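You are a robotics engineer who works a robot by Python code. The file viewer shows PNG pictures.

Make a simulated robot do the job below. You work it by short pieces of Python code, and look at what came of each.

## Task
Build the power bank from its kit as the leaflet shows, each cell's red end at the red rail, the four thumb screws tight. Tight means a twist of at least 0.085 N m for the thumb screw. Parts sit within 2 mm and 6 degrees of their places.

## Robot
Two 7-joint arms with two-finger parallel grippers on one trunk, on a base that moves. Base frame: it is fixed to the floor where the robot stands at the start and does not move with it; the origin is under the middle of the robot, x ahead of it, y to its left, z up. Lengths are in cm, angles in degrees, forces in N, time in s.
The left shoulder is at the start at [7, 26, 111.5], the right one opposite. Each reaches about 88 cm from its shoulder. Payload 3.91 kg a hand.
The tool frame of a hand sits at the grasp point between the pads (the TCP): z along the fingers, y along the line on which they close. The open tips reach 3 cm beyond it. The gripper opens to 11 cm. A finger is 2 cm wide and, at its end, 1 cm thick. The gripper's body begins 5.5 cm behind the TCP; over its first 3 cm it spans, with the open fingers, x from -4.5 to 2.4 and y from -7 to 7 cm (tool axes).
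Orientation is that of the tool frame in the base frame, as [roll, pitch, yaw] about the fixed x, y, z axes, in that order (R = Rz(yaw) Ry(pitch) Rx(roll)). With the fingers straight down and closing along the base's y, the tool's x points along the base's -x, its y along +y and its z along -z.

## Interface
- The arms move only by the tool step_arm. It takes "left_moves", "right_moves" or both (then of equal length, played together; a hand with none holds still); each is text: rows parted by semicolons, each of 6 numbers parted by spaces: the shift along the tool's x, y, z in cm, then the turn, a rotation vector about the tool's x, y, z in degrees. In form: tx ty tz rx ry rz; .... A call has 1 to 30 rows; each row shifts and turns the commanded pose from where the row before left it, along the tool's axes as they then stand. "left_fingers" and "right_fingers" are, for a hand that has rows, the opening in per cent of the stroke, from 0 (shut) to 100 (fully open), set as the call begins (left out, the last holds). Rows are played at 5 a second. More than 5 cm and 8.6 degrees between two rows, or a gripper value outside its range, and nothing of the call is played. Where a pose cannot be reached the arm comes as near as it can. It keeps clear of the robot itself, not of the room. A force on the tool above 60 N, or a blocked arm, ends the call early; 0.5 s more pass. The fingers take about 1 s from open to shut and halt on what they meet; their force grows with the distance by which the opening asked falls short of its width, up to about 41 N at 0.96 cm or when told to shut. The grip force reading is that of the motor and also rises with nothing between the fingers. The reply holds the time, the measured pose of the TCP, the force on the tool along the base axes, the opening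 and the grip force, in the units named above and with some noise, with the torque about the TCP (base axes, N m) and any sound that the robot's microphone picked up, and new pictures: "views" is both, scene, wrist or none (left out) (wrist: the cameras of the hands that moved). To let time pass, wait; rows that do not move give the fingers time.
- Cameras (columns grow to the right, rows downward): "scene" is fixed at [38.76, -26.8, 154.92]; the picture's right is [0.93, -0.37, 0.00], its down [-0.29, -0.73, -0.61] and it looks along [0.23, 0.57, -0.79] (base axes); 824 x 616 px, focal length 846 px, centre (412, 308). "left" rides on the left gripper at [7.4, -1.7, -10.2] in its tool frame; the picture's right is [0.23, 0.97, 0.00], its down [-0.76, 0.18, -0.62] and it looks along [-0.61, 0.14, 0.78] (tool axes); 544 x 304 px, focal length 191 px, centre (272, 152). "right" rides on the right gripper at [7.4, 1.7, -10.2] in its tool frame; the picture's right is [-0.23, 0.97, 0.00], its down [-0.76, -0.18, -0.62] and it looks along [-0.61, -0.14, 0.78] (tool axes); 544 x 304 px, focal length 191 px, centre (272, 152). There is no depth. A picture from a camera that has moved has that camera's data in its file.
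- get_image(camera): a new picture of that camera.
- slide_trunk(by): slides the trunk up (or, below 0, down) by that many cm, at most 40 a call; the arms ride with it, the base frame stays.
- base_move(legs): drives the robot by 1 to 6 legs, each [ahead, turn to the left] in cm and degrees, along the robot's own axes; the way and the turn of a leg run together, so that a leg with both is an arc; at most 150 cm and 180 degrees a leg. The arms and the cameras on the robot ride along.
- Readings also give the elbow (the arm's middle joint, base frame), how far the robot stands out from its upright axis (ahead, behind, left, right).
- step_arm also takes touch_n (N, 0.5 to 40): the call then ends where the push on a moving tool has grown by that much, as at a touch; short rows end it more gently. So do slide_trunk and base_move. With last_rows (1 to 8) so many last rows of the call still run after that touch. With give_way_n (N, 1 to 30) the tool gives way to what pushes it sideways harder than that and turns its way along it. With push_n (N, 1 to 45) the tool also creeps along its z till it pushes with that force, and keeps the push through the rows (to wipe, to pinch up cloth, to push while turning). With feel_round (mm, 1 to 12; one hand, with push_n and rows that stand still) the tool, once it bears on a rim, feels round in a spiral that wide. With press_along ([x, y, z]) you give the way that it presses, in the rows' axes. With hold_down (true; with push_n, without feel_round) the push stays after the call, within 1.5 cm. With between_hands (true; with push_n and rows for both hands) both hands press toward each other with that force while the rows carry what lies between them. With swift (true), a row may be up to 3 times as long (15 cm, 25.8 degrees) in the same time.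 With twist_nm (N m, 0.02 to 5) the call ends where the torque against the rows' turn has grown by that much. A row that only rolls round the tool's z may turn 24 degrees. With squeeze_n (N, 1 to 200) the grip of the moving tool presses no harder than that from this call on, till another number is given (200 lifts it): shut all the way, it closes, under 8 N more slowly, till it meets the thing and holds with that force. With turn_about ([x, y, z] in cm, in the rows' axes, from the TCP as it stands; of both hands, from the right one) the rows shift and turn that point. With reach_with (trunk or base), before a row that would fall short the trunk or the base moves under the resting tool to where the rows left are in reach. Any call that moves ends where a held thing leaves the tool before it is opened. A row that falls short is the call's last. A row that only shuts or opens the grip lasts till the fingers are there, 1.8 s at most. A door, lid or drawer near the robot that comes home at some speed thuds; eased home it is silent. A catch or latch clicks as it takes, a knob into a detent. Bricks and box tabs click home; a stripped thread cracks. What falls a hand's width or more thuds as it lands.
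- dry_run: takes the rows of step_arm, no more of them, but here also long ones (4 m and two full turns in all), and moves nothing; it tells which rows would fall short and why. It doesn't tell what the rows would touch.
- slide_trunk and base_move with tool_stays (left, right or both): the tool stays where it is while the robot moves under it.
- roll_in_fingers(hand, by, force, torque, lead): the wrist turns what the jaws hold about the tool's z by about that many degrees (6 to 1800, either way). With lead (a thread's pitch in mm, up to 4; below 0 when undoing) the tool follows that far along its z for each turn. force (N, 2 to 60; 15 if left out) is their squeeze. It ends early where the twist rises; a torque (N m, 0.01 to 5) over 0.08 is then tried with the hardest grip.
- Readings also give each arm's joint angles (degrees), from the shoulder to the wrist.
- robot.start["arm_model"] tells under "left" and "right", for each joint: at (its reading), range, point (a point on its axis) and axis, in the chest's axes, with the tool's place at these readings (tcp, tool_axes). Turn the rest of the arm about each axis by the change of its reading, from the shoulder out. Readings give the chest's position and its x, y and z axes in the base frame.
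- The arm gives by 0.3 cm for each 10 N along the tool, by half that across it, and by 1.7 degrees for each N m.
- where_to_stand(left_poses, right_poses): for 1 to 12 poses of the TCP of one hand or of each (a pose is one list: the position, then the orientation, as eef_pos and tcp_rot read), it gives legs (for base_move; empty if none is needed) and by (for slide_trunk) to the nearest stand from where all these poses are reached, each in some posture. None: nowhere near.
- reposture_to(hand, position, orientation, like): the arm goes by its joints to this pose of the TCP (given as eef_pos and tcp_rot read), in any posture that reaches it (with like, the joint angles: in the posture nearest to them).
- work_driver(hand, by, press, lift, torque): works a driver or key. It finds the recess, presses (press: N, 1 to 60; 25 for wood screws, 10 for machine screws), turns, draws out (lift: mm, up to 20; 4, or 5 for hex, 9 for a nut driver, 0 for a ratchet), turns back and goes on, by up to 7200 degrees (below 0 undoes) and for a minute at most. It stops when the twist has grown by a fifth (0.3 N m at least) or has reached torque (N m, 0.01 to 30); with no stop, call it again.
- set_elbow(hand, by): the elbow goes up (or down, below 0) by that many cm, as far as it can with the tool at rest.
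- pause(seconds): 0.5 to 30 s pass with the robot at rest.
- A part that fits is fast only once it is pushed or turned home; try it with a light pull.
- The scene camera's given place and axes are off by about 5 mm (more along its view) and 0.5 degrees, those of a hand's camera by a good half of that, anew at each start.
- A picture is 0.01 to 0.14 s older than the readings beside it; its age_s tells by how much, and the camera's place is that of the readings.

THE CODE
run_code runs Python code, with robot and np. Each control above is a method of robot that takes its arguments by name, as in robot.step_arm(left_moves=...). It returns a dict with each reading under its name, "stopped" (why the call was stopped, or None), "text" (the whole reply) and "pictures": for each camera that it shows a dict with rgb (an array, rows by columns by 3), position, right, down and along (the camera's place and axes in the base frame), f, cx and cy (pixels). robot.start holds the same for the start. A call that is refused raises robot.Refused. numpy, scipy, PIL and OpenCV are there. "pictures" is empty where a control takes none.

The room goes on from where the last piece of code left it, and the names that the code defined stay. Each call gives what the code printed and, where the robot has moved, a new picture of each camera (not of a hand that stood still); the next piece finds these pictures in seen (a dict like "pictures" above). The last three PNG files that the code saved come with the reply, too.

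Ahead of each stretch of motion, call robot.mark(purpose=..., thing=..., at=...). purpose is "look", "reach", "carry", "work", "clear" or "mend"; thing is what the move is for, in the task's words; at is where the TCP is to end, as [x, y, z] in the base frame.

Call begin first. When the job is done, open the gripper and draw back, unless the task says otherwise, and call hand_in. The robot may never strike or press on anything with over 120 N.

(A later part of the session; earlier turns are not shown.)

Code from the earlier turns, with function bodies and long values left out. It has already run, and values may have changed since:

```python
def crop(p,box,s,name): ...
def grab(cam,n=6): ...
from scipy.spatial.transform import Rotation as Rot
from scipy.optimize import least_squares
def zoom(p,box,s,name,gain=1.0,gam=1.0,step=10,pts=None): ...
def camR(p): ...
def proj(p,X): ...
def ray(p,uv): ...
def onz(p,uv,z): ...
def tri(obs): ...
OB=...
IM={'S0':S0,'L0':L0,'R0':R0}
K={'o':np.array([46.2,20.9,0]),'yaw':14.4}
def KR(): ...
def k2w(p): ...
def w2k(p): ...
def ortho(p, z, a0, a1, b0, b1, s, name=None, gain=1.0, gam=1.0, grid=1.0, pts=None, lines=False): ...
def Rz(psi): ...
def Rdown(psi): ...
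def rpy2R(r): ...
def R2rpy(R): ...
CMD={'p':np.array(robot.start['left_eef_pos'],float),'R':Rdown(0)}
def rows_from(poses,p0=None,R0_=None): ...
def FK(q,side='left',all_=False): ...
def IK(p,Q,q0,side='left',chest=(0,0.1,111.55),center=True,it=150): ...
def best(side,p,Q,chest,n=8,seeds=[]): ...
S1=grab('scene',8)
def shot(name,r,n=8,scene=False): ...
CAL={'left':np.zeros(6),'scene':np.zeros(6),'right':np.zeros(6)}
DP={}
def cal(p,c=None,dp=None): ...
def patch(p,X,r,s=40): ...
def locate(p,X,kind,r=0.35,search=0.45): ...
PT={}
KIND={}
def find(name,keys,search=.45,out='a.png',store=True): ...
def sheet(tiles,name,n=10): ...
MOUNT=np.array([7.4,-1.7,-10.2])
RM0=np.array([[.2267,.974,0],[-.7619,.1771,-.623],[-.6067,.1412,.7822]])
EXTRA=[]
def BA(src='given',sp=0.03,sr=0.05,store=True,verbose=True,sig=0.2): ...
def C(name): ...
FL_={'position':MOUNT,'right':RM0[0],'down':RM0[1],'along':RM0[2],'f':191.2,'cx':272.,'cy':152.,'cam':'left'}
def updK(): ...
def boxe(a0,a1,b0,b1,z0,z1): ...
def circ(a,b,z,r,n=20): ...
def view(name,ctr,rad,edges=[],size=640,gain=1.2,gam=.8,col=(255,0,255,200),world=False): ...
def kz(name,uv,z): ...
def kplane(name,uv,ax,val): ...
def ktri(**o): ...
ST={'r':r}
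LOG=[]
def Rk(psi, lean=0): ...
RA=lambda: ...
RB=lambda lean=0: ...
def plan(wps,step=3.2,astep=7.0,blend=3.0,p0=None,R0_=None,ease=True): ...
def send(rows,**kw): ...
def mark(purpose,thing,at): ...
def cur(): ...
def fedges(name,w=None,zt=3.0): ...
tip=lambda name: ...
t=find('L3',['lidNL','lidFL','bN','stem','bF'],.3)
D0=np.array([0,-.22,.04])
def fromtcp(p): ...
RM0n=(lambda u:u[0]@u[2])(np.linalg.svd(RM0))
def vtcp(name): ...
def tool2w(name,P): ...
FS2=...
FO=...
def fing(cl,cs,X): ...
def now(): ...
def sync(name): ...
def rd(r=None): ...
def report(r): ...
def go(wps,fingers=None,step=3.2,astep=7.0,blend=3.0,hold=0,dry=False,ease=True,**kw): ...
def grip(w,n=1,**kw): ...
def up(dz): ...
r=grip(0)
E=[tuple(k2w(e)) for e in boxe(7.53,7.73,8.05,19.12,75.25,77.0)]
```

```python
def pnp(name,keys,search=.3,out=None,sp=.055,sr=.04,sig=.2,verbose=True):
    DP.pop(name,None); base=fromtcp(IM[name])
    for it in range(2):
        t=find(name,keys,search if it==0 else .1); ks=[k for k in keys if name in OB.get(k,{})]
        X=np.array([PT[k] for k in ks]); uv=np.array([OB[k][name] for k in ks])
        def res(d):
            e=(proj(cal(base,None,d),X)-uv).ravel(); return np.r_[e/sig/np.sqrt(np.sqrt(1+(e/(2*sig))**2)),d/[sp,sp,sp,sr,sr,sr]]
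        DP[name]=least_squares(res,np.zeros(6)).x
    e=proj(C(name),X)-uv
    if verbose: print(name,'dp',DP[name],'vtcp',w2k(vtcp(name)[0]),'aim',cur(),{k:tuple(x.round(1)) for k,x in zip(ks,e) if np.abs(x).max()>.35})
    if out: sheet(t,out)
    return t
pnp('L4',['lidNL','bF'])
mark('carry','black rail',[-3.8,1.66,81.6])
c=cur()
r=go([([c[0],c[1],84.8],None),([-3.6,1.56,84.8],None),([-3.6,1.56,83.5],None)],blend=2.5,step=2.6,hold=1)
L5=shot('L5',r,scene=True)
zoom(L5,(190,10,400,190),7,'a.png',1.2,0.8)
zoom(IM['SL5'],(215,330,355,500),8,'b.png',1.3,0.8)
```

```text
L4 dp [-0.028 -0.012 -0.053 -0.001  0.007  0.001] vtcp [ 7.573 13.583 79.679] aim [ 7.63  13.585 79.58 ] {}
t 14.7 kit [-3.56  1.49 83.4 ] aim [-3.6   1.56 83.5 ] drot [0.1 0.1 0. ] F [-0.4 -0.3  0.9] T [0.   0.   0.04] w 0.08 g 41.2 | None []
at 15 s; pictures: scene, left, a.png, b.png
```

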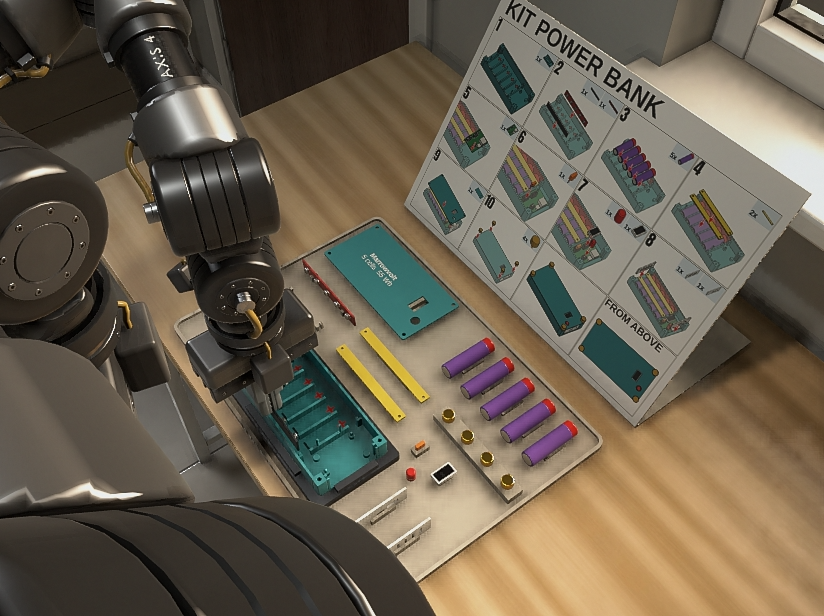

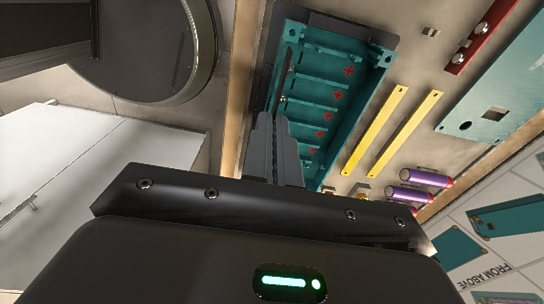

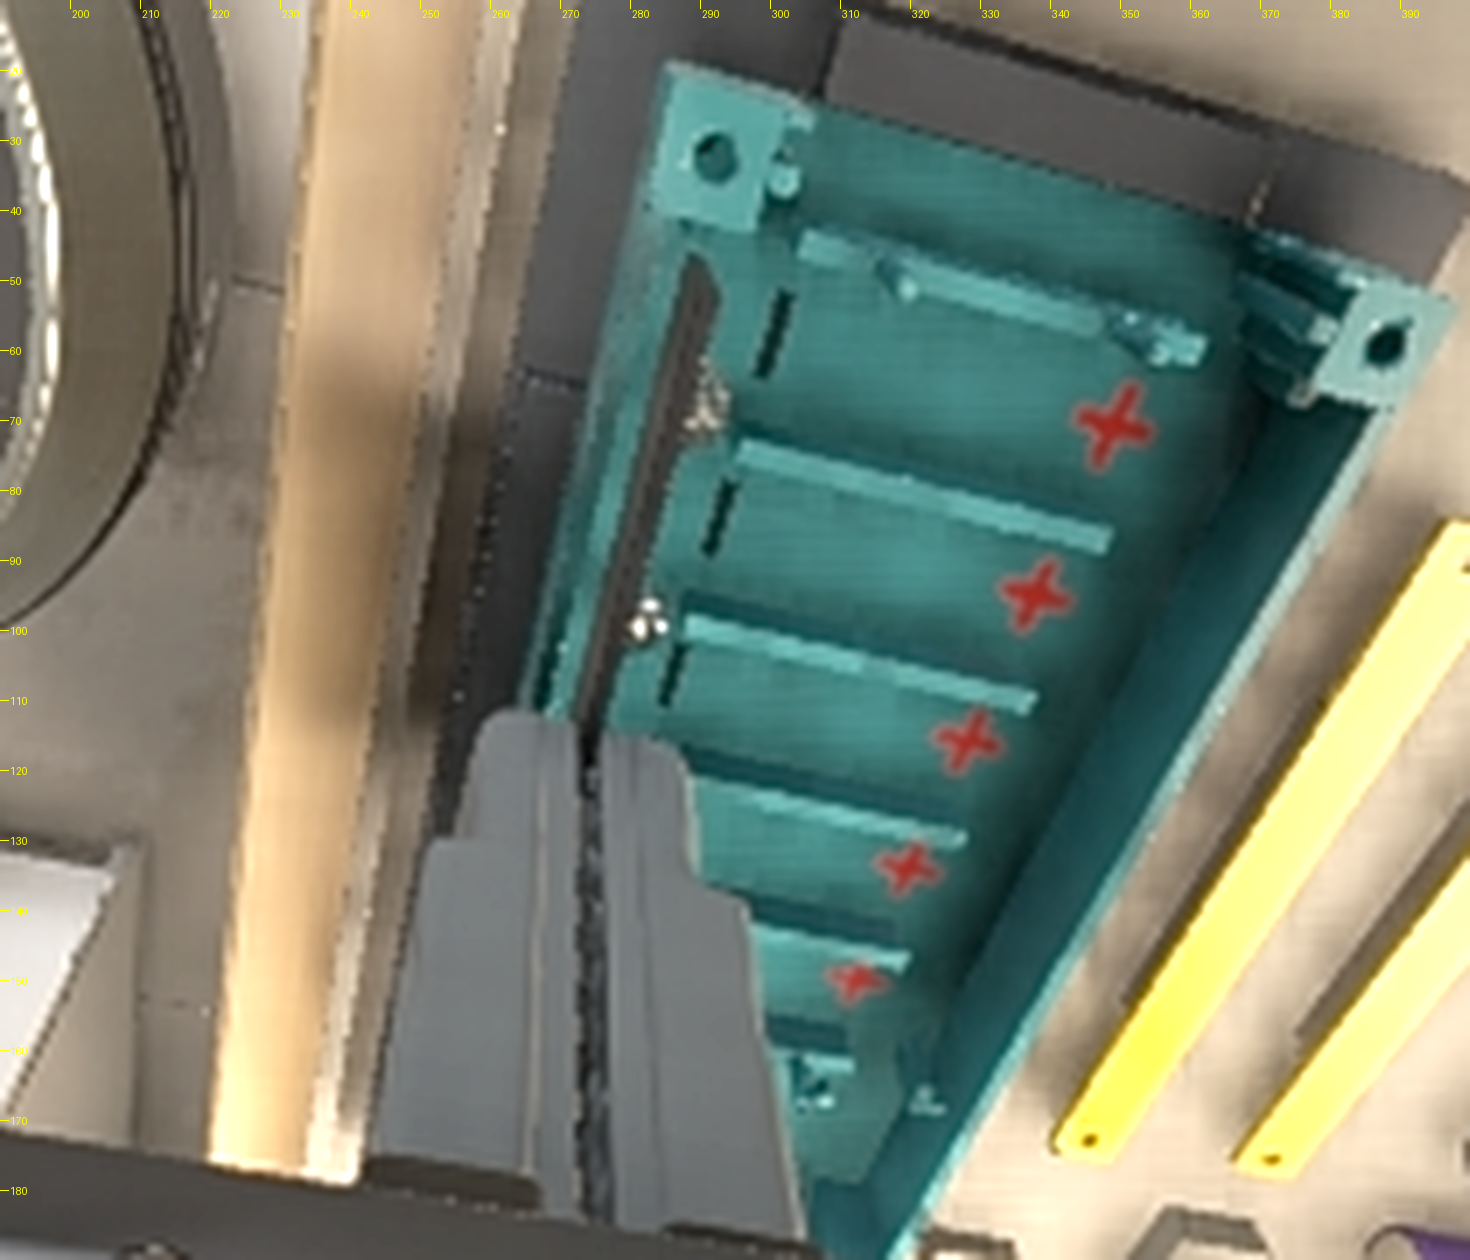

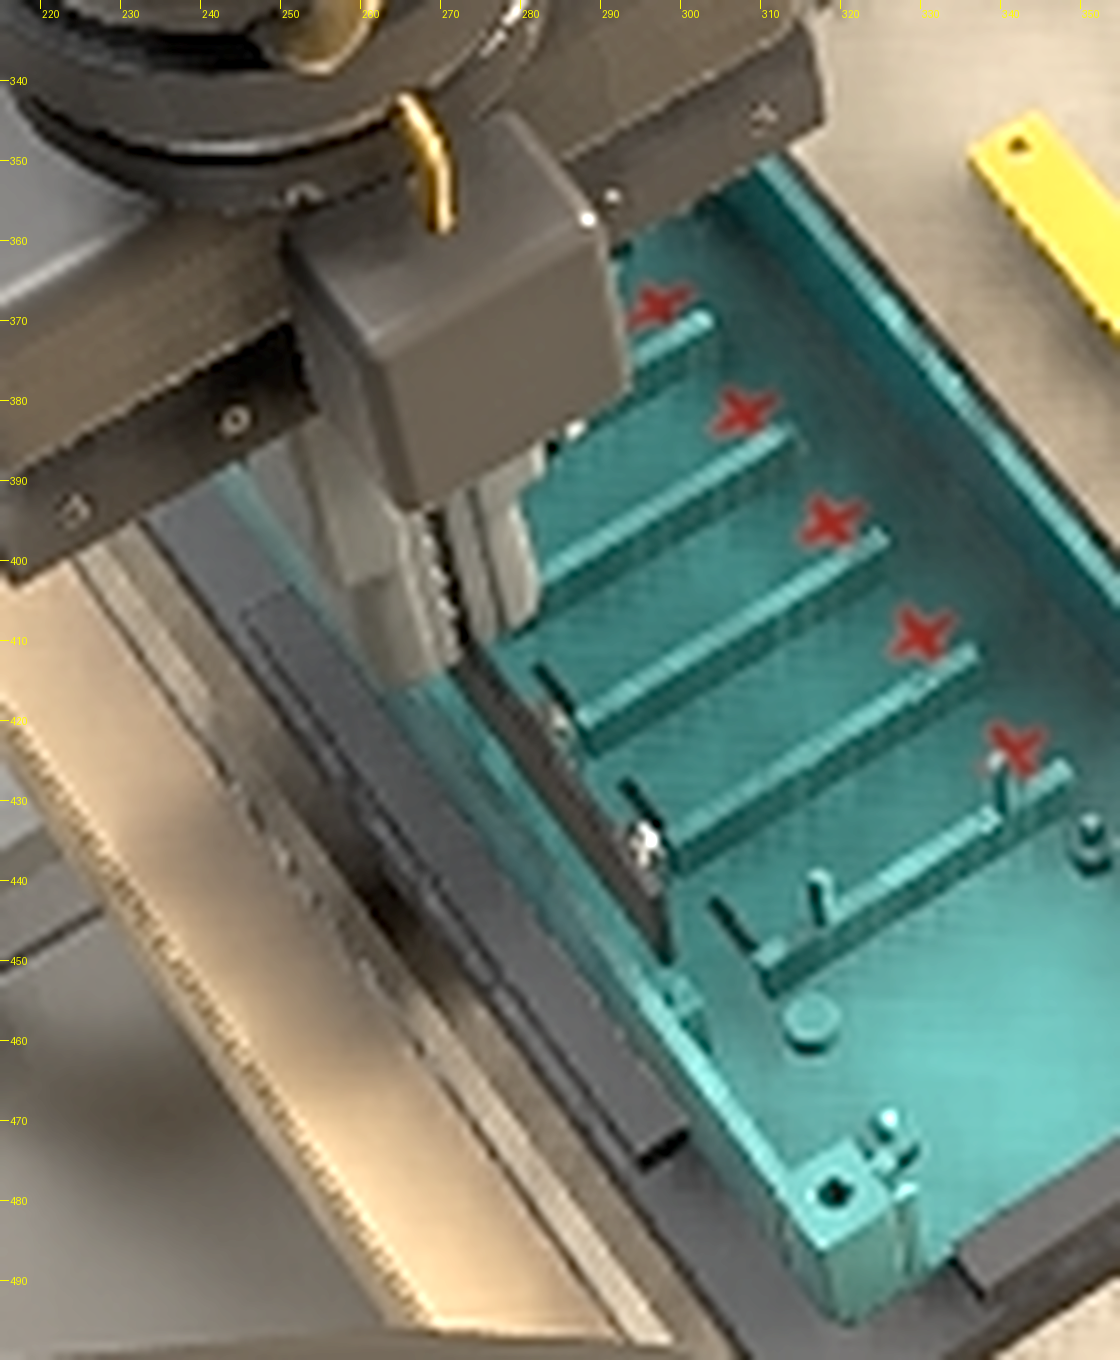

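```python
for i in(1,2,3):
    PT['m%d'%i]=PT['p%d'%i]+KR()@[-4.35,0,0]; KIND['m%d'%i]=('dark',.62)
pnp('L5',['FL','NL','p1','p2','p3','p4','s1L','s1R','s2R','lidNR','lidBtn'],out='a.png')
for i in range(2): a=BA('tcp',sp=.055,sr=.04,verbose=i)
updK()
for k in a: print(k,w2k(PT[k]))
print('vtcp',[w2k(vtcp(n)[0]) for n in('L4','L5')])
zt=K['top']; zf=np.mean([PT['p%d'%i][2] for i in range(1,6)]); print(zt,zf)
ortho(C('L5'),zt,-5.2,5.2,-1.5,9.5,110,'b.png',1.3,.75,grid=.5,lines=True)
ortho(C('L5'),zf+1.25,-5.2,5.2,-5.5,9.5,90,'c.png',1.4,.7,grid=.5,lines=True)
```

```text
L5 dp [-0.053  0.1   -0.012 -0.002  0.001 -0.017] vtcp [-3.641  1.562 83.412] aim [-3.6   1.56 83.5 ] {'p1': (np.float64(0.1), np.float64(-0.4)), 's1R': (np.float64(-0.2), np.float64(0.5))}
tcp cost 36.5 left [ 0.049 -0.075 -0.238 -0.175 -0.033  0.276] +- [0.03  0.031 0.045 0.085 0.094 0.102] 
 scene [-0.066  0.032  0.338 -0.315  0.004 -0.366]
   S0 rms 0.09  []
   L0 rms 0.16 [ 0.015 -0.081 -0.001 -0.017 -0.001  0.021] []
   L1 rms 0.12 [-0.03   0.099  0.038  0.026  0.016  0.007] []
   L2 rms 0.10 [ 0.038  0.001 -0.029 -0.001 -0.015 -0.018] []
   L5 rms 0.10 [-0.025  0.063  0.003 -0.004 -0.002 -0.007] []
   L3 rms 0.05 [-0.006 -0.013  0.063 -0.003 -0.001 -0.   ] []
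   L4 rms 0.04 [-0.011 -0.024 -0.042 -0.003  0.004  0.   ] []
K {'o': array([46.138, 21.081,  0.   ]), 'yaw': np.float64(14.367299751944444), 'top': np.float64(78.58839036889073)} 7.289412158933052 15.687125029729474
FL [ 3.644  7.843 78.589]
NL [-3.644  7.844 78.586]
NR [-3.645 -7.844 78.59 ]
FR [ 3.645 -7.844 78.588]
p1 [ 2.168  6.094 76.489]
p2 [ 2.166  3.874 76.488]
p3 [ 2.17   1.657 76.489]
p4 [ 2.171 -0.57  76.488]
p5 [ 2.161 -2.814 76.488]
s1L [ 7.769  5.566 76.208]
s1R [ 7.758 -5.532 76.205]
s2L [11.264  5.922 76.207]
lidNL [14.602 18.669 76.161]
bN [-2.465 13.935 76.09 ]
s2R [11.266 -5.163 76.21 ]
lidFL [21.849 18.652 76.238]
lidNR [14.609  2.979 76.165]
lidBtn [16.815  3.799 76.197]
bF [ 2.015 15.911 75.945]
vtcp [array([ 7.581, 13.59 , 79.691]), array([-3.644,  1.558, 83.428])]
78.58839036889073 76.4883061583417
at 15 s; pictures: a.png, b.png, c.png
```

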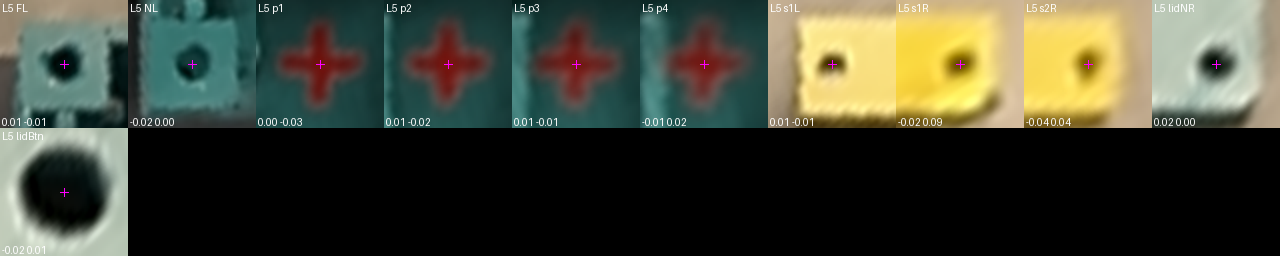

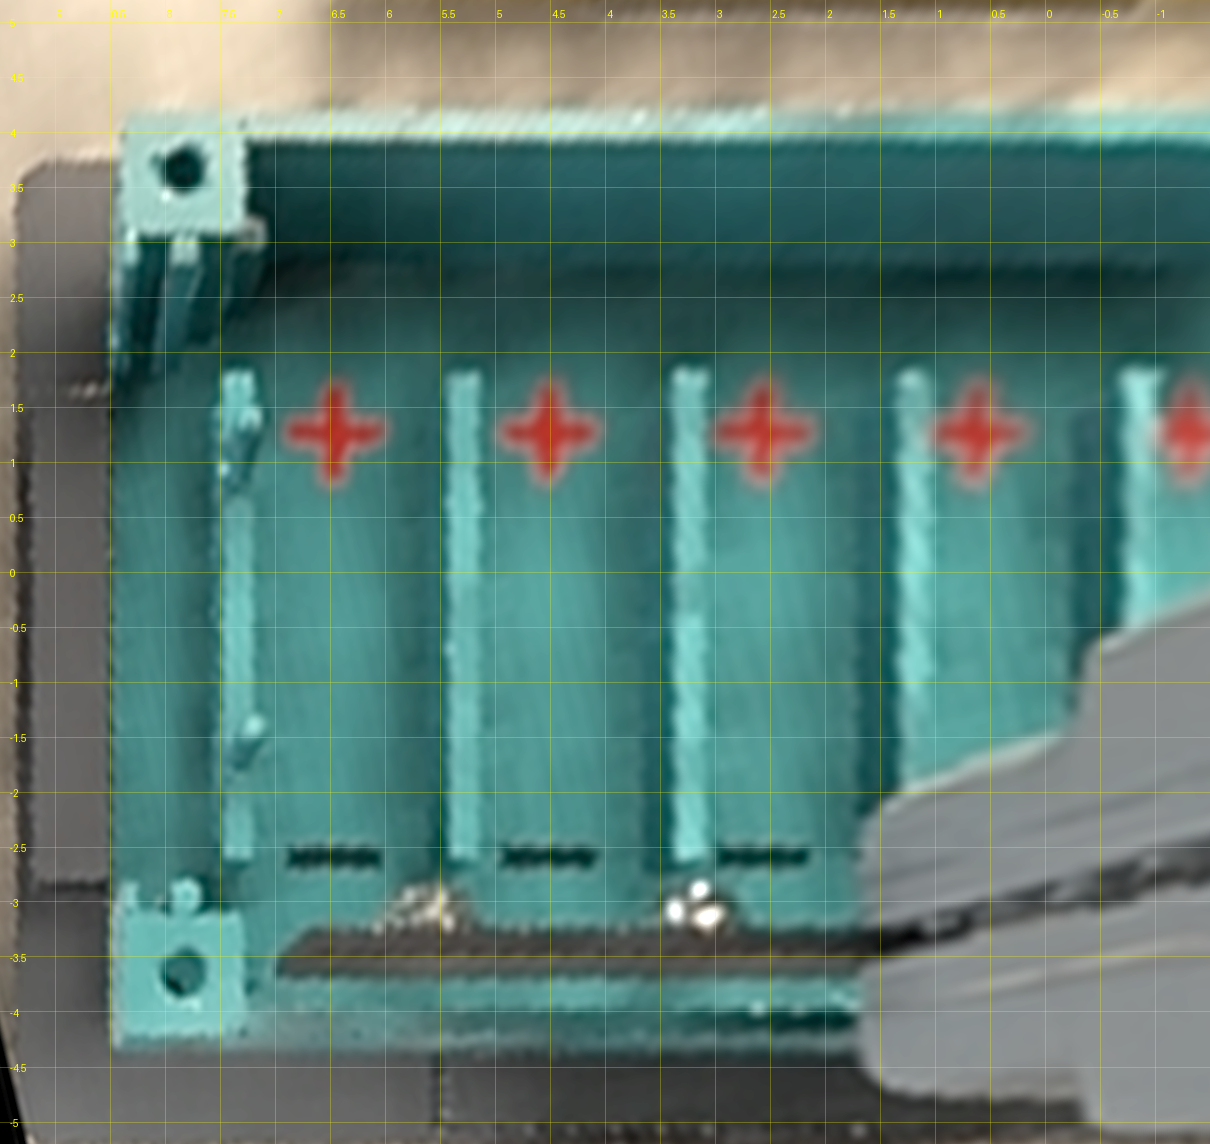

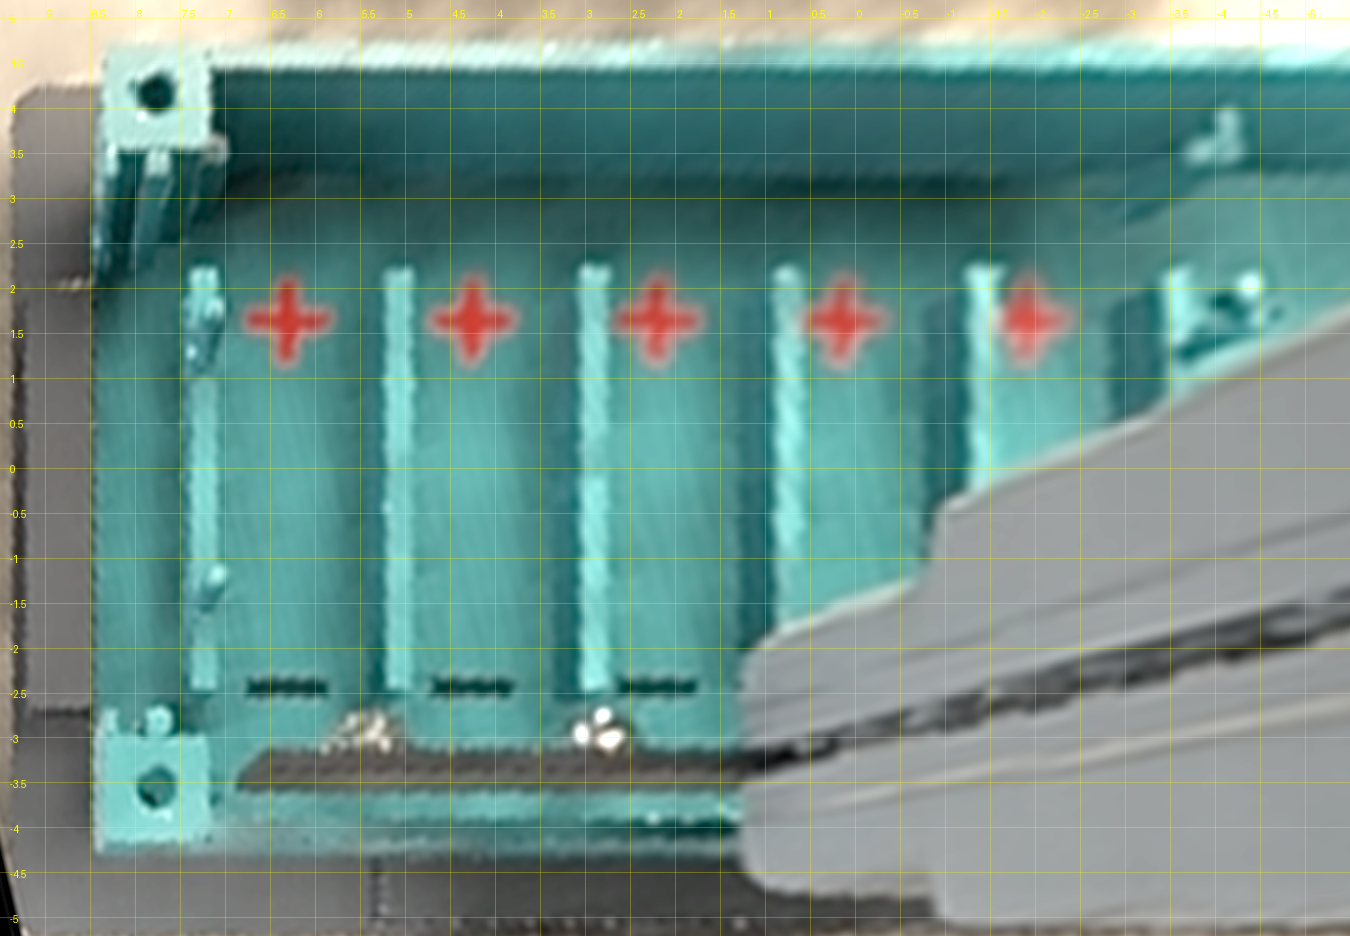

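```python
sync('L5'); ST['R']=ST['R']
r=go([([-3.70,1.66,82.75],RA()),([-3.82,1.68,82.35],RA())],step=.5,blend=.2,hold=2)
L6=shot('L6',r,scene=True); pnp('L6',['FL','NL','p1','p2','p3','p4'])
def held(name,off,E): 
    t=w2k(vtcp(name)[0]); return [tuple(np.array(e)+t+off) for e in E]
RAILE=boxe(-.1,.1,-5.54,5.54,-4.39,-2.64)
SLOT=lambda s:boxe(s*3.38,s*3.67,7.0,7.28,zf+1.24,zf+1.25)+boxe(s*3.38,s*3.67,-3.97,-3.65,zf+1.24,zf+1.25)+boxe(s*3.38,s*3.93,-4.2,-3.97,zf+1.24,zf+1.25)+[([s*3.93,-7,zt],[s*3.93,7.28,zt])]
E=held('L6',[0,-.025,0],RAILE)+SLOT(-1)
sheet([view('SL6',[-3.7,-3.8,78.2],1.6,E),view('L6',[-3.7,6.8,78.2],1.6,E),view('SL6',[-3.7,-3.8,78.2],1.6),view('L6',[-3.7,6.8,78.2],1.6)],'a.png',2)
```

```text
t 16.1 kit [-3.99  1.73 82.35] aim [-3.82  1.68 82.35] drot [-0.  -0.  -0.1] F [ 0.3  0.2 -0.2] T [0.   0.01 0.01] w 0.08 g 41.2 | None ['left_mean force: [0.09, -0.07, -0.49]']
L6 dp [ 0.04  -0.001  0.046 -0.007 -0.011 -0.001] vtcp [-3.85   1.682 82.379] aim [-3.82  1.68 82.35] {}
at 16 s; pictures: scene, left, a.png
```

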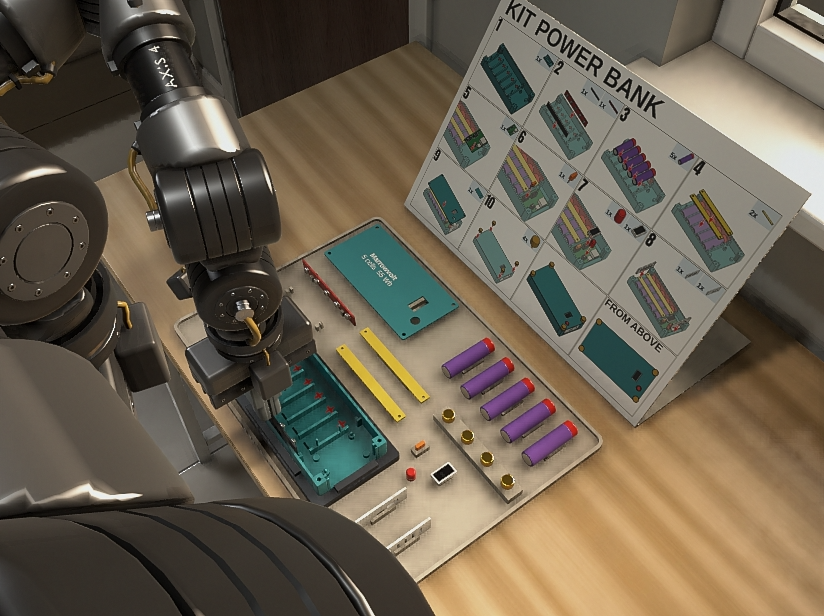

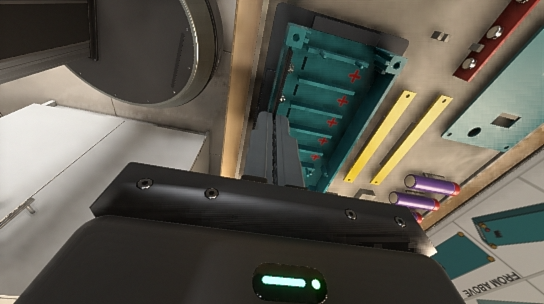

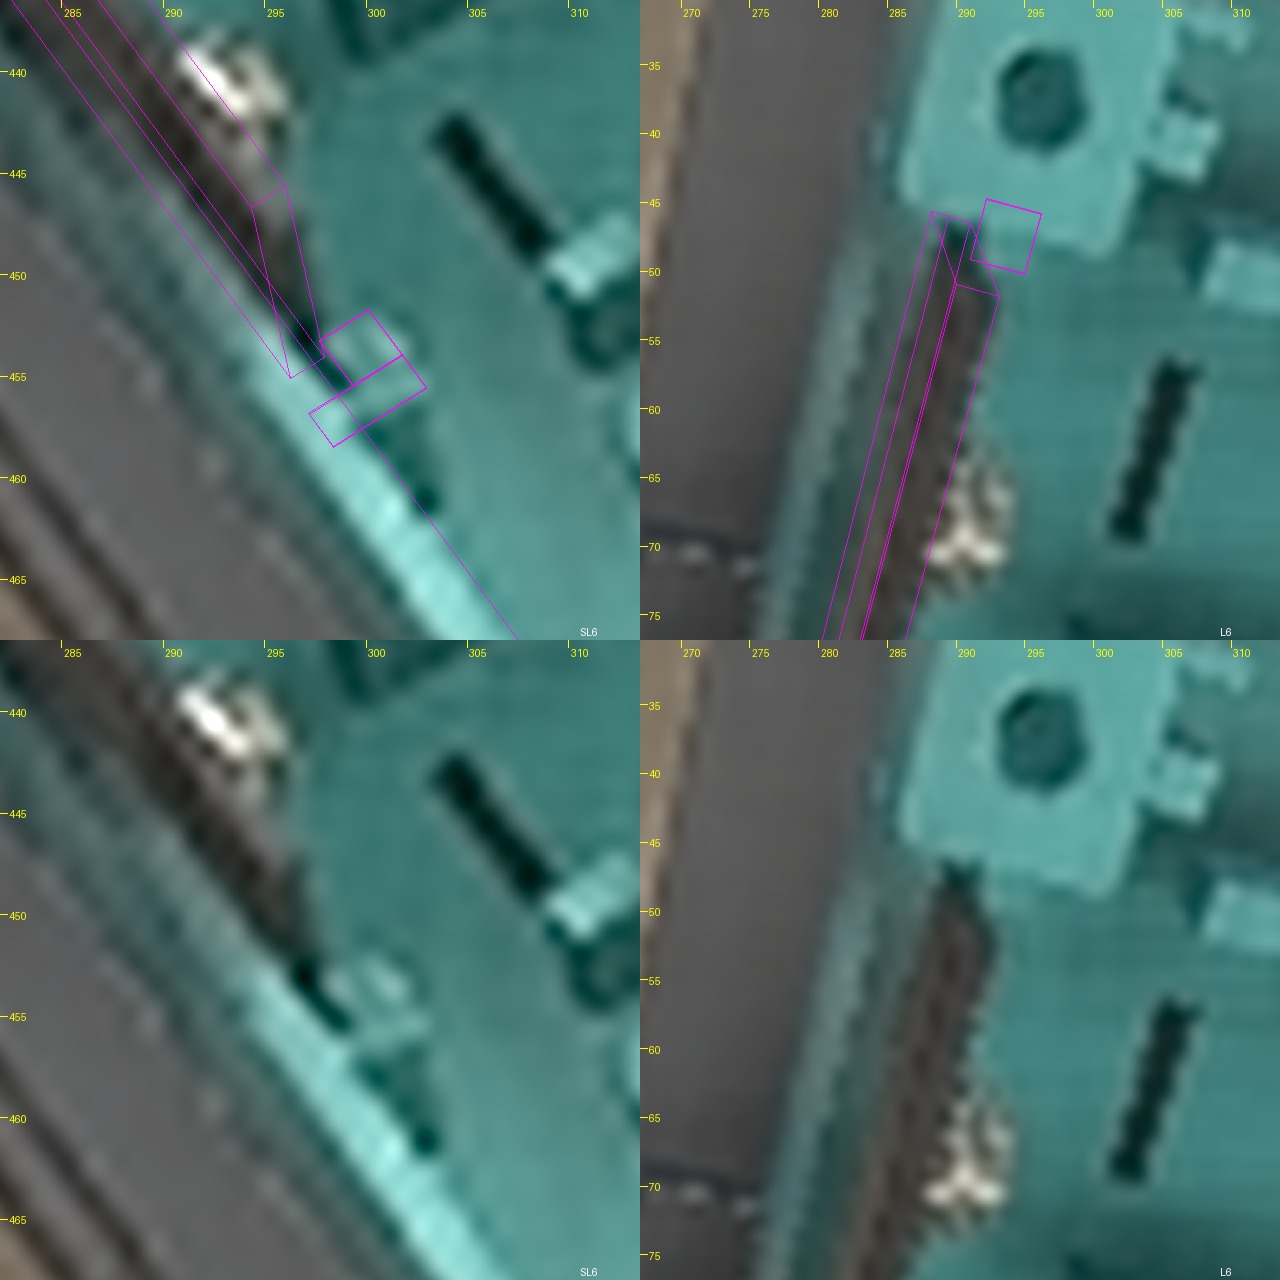

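```python
sync('L6'); c=cur()
r=go([([c[0],c[1],81.3],None)],step=.15,ease=False,touch_n=3)
L7=shot('L7',r,scene=True); pnp('L7',['FL','NL','p1','p2','p3','p4'])
E=held('L7',[0,-.025,0],RAILE)+SLOT(-1)
sheet([view('SL7',[-3.7,-3.8,78.2],1.6,E),view('L7',[-3.7,6.8,78.2],1.6,E),view('SL7',[-3.7,-1,78.2],3.6),view('L7',[-3.7,4.8,78.2],3.6)],'a.png',2)
```

```text
t 17.3 kit [-3.81  1.78 82.25] aim [-3.85  1.68 81.3 ] drot [ 0.   0.1 -0.2] F [ 0.5 -0.5 -0.7] T [ 0.01 -0.01  0.  ] w 0.08 g 40.6 | stopped in row 4 (left hand): the force on the tool changed by as much as was asked; the commanded pose now lies on the row's line, as far along as the tool got ["stopped in row 4 (left hand): the force on the tool changed by as much as was asked; the commanded pose now lies on the row's line, as far along as the tool got"]
L7 dp [-0.069 -0.016 -0.026 -0.006  0.01   0.004] vtcp [-3.825  1.722 82.141] aim [-3.805  1.779 82.25 ] {}
at 17 s; pictures: scene, a.png
```

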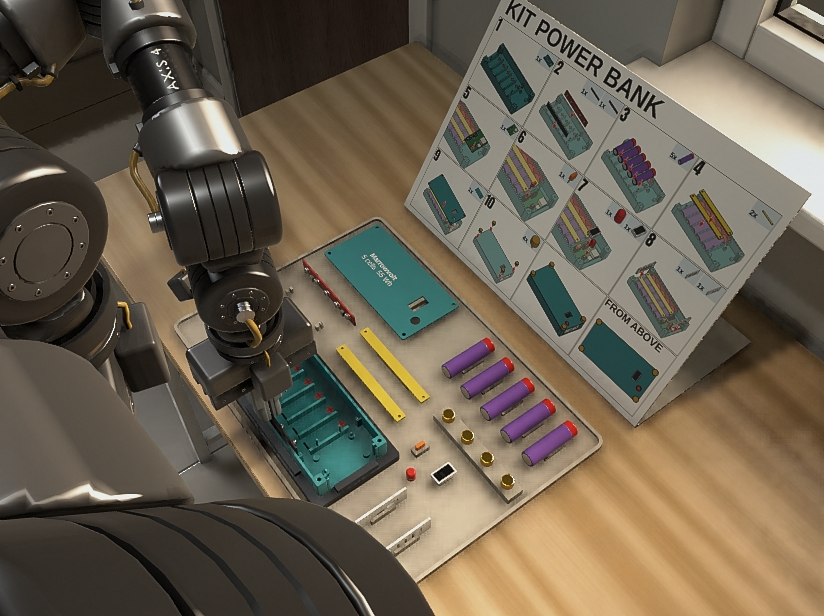

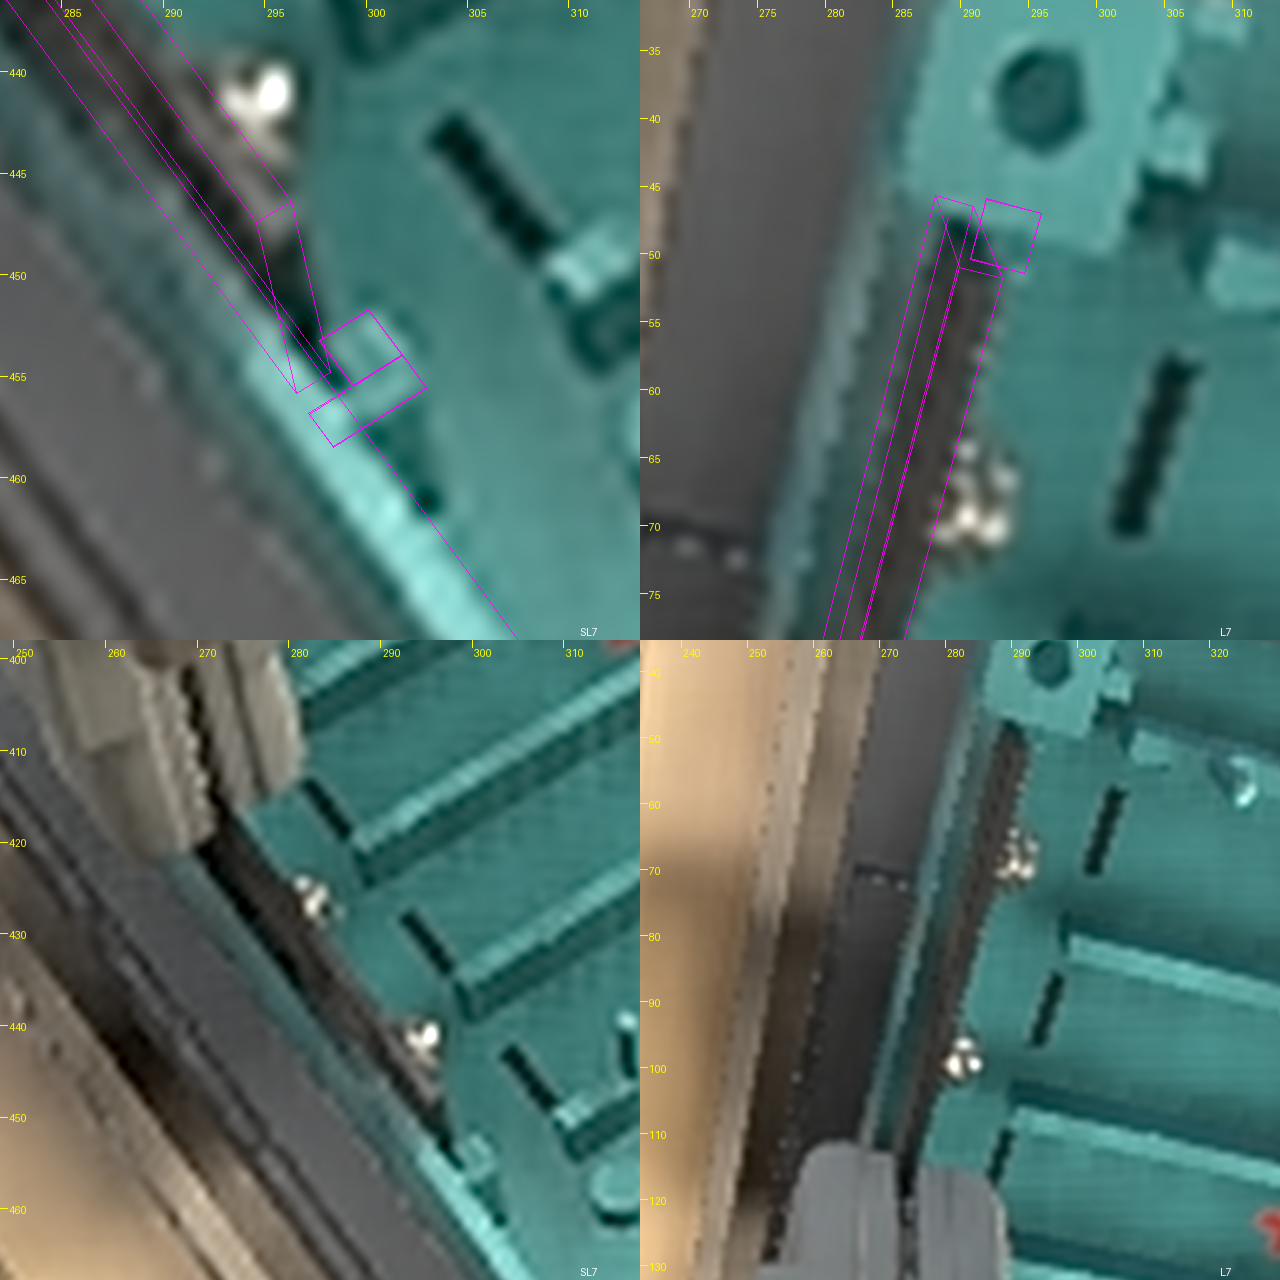

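```python
sync('L7'); c=cur()
r=go([([-3.92,1.69,82.2],None)],hold=3)
L8=shot('L8',r,scene=True); pnp('L8',['FL','NL','p1','p2','p3','p4'])
E=held('L8',[0,-.025,0],RAILE)+SLOT(-1)
sheet([view('SL8',[-3.7,-3.8,78.2],1.6,E),view('L8',[-3.7,6.8,78.2],1.6,E),view('SL8',[-3.7,-3.8,78.2],1.6),view('L8',[-3.7,6.8,78.2],1.6)],'a.png',2)
print(r['text'])
```

```text
t 18.2 kit [-3.77  1.57 82.17] aim [-3.92  1.69 82.2 ] drot [-0.  -0.  -0.2] F [ 1.   0.4 -1.1] T [-0.02 -0.04  0.03] w 0.08 g 41.7 | None ['left_mean force: [0.1, -0.23, -0.2]']
L8 dp [ 0.001  0.028  0.062 -0.004 -0.009  0.006] vtcp [-3.843  1.634 82.202] aim [-3.92  1.69 82.2 ] {}
time_s: 18.2
left_eef_pos: [42.1, 21.67, 82.17]
left_tcp_rot: [180.0, 0.0, 104.2]
left_contact_force: [0.9, 0.6, -1.1]
left_mean force: [0.1, -0.23, -0.2]
left_torque: [-0.01, -0.04, 0.03]
left_width: 0.08
left_grasp_force: 41.7
left_joint angles: [104.3, 30.6, -118.3, 126.3, -66.0, -2.0, 106.5]
left_elbow: [40.73, 42.87, 118.51]
right_eef_pos: [31.58, 2.86, 111.11]
right_tcp_rot: [-179.9, 0.0, 180.0]
right_contact_force: [0.3, 0.4, 0.5]
right_mean force: [-0.04, 0.0, -0.36]
right_torque: [-0.04, 0.04, 0.01]
right_width: 10.99
right_grasp_force: 0.1
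right_joint angles: [131.7, -1.6, -79.3, 112.0, -79.5, 41.4, -148.3]
right_elbow: [34.79, -21.91, 137.01]
left joints allow a turn about the tool's z of: [280.0, -60.0]
trunk travel left (down, up): [-62.6, 31.4]
robot x, y, heading: [-0.17, -0.1, -0.1]
stands out: [48.0, 28.4, 50.5, 32.3]
chest position: [0.0, 0.0, 111.48]
chest axes: [[1.0, 0.0, -0.0002], [0.0, 1.0, -0.0002], [0.0002, 0.0002, 1.0]]
at 18 s; pictures: scene, a.png
```

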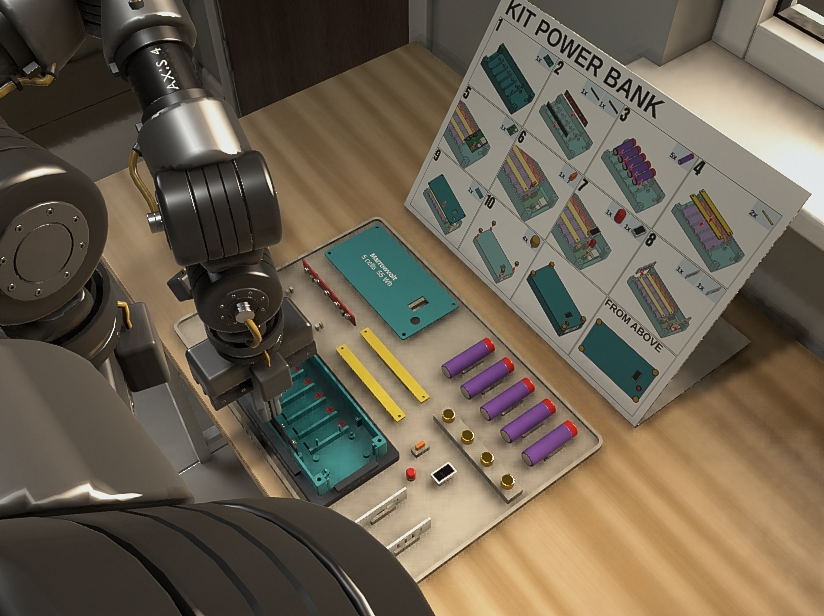

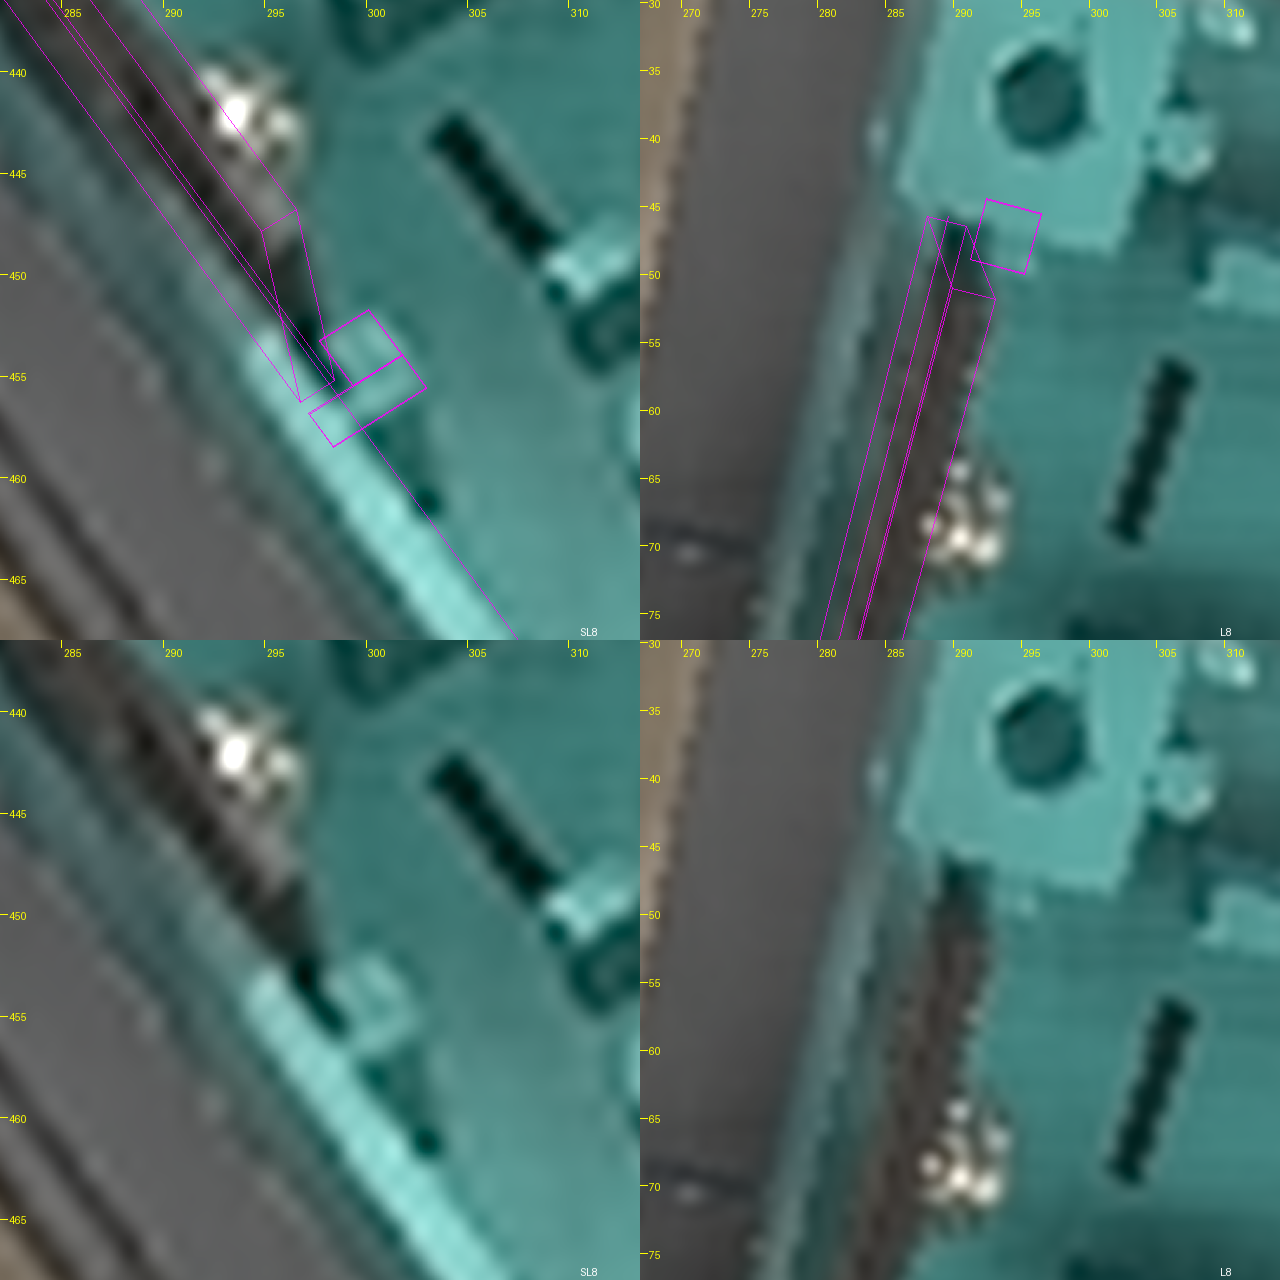

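```python
c=cur()
r=go([([c[0]-.1,c[1]+.03,c[2]],None)],hold=3)
L9=shot('L9',r,scene=True); pnp('L9',['FL','NL','p1','p2','p3','p4'])
E=held('L9',[0,-.025,0],RAILE)+SLOT(-1)
sheet([view('SL9',[-3.7,-3.8,78.2],1.6,E),view('L9',[-3.7,6.8,78.2],1.6,E)],'a.png',2)
```

```text
t 19.1 kit [-3.78  1.63 82.15] aim [-4.02  1.72 82.2 ] drot [-0.  -0.  -0.1] F [ 0.5 -0.  -0.3] T [ 0.01 -0.04  0.03] w 0.08 g 40.5 | None ['left_mean force: [1.5, 0.02, 0.15]']
L9 dp [-0.054  0.019  0.054 -0.006 -0.002 -0.001] vtcp [-3.851  1.696 82.203] aim [-4.02  1.72 82.2 ] {}
at 19 s; pictures: scene, a.png
```

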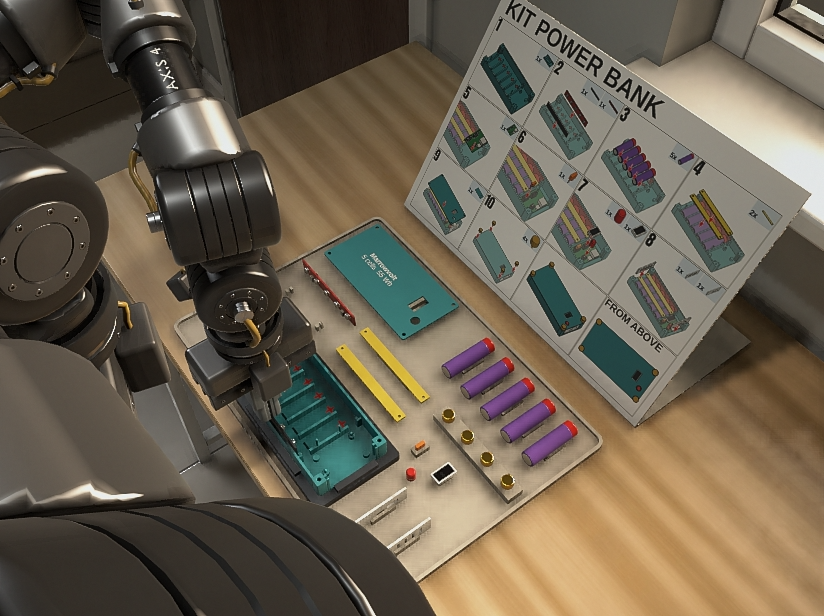

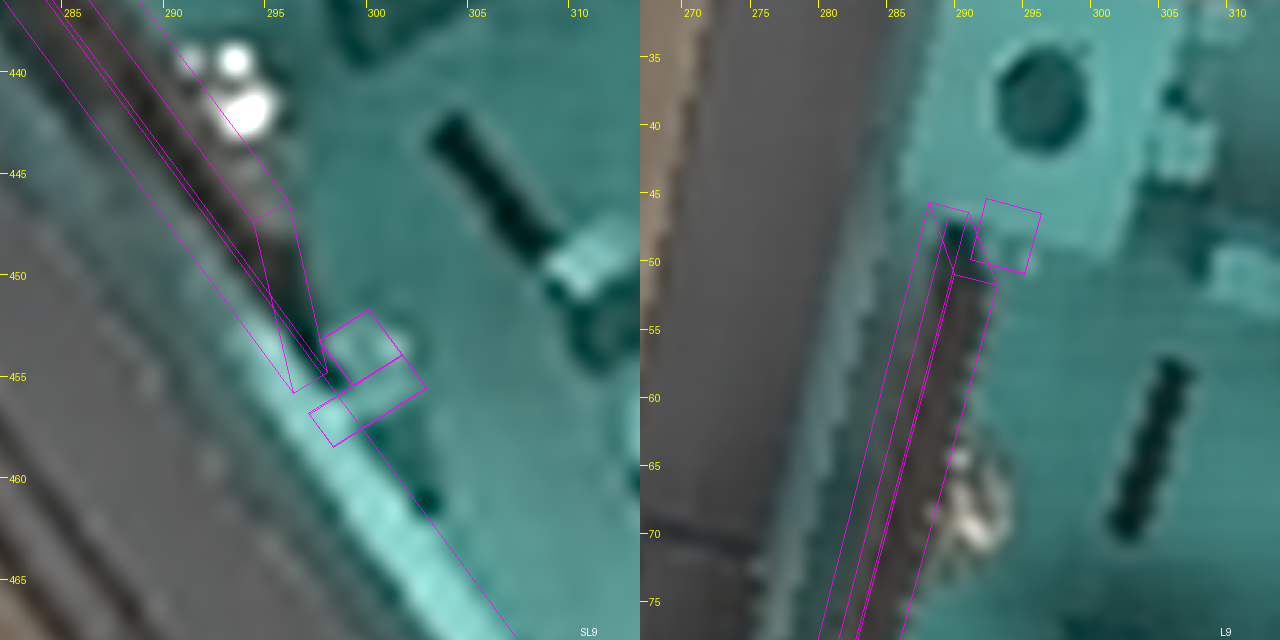

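```python
def caseshift(name,keys=('FR','NR','p3','p4','FL','NL')):
    out={}
    for k in keys:
        uv,X,_=locate(C(name),PT[k],*KIND[k],search=.15); uv0,X0,_=locate(C('S0'),PT[k],*KIND[k],search=.15); out[k]=((X-X0)@KR())[:2].round(3)
    return out
for n in('SL5','SL6','SL7','SL8','SL9'): print(n,caseshift(n,('FR','NR','p3','p4')))
c=cur()
r=go([([c[0],c[1],81.3],None)],step=.1,ease=False,touch_n=7)
L10=shot('L10',r,scene=True); pnp('L10',['FL','NL','p1','p2','p3','p4'])
E=held('L10',[0,-.025,0],RAILE)+SLOT(-1)
sheet([view('SL10',[-3.7,-3.8,78.2],1.6,E),view('L10',[-3.7,6.8,78.2],1.6,E),view('SL10',[-3.7,-1,78.2],3.6),view('L10',[-3.7,4.8,78.2],3.6)],'a.png',2)
```

```text
SL5 {'FR': array([ 0., -0.]), 'NR': array([ 0., -0.]), 'p3': array([-0.009,  0.006]), 'p4': array([-0.004, -0.003])}
SL6 {'FR': array([-0.029,  0.011]), 'NR': array([-0.028,  0.011]), 'p3': array([-0.035,  0.004]), 'p4': array([-0.026,  0.001])}
SL7 {'FR': array([-0.029,  0.   ]), 'NR': array([-0.029, -0.006]), 'p3': array([-0.027, -0.005]), 'p4': array([-0.033, -0.008])}
SL8 {'FR': array([-0.028,  0.003]), 'NR': array([-0.031, -0.005]), 'p3': array([-0.023, -0.007]), 'p4': array([-0.033, -0.003])}
SL9 {'FR': array([-0.035,  0.014]), 'NR': array([-0.03 , -0.006]), 'p3': array([-0.055, -0.004]), 'p4': array([-0.032, -0.   ])}
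t 21.3 kit [-3.94  1.68 81.79] aim [-4.02  1.72 81.3 ] drot [ 0.1 -0.  -0.1] F [3.4 0.7 0.2] T [-0.03 -0.18  0.05] w 0.08 g 41.0 | stopped in row 9 (left hand): the force on the tool changed by as much as was asked; the commanded pose now lies on the row's line, as far along as the tool got ["stopped in row 9 (left hand): the force on the tool changed by as much as was asked; the commanded pose now lies on the row's line, as far along as the tool got"]
L10 dp [ 0.031  0.065  0.028  0.002 -0.009 -0.002] vtcp [-3.868  1.738 81.793] aim [-3.944  1.68  81.79 ] {}
at 21 s; pictures: scene, left, a.png
```

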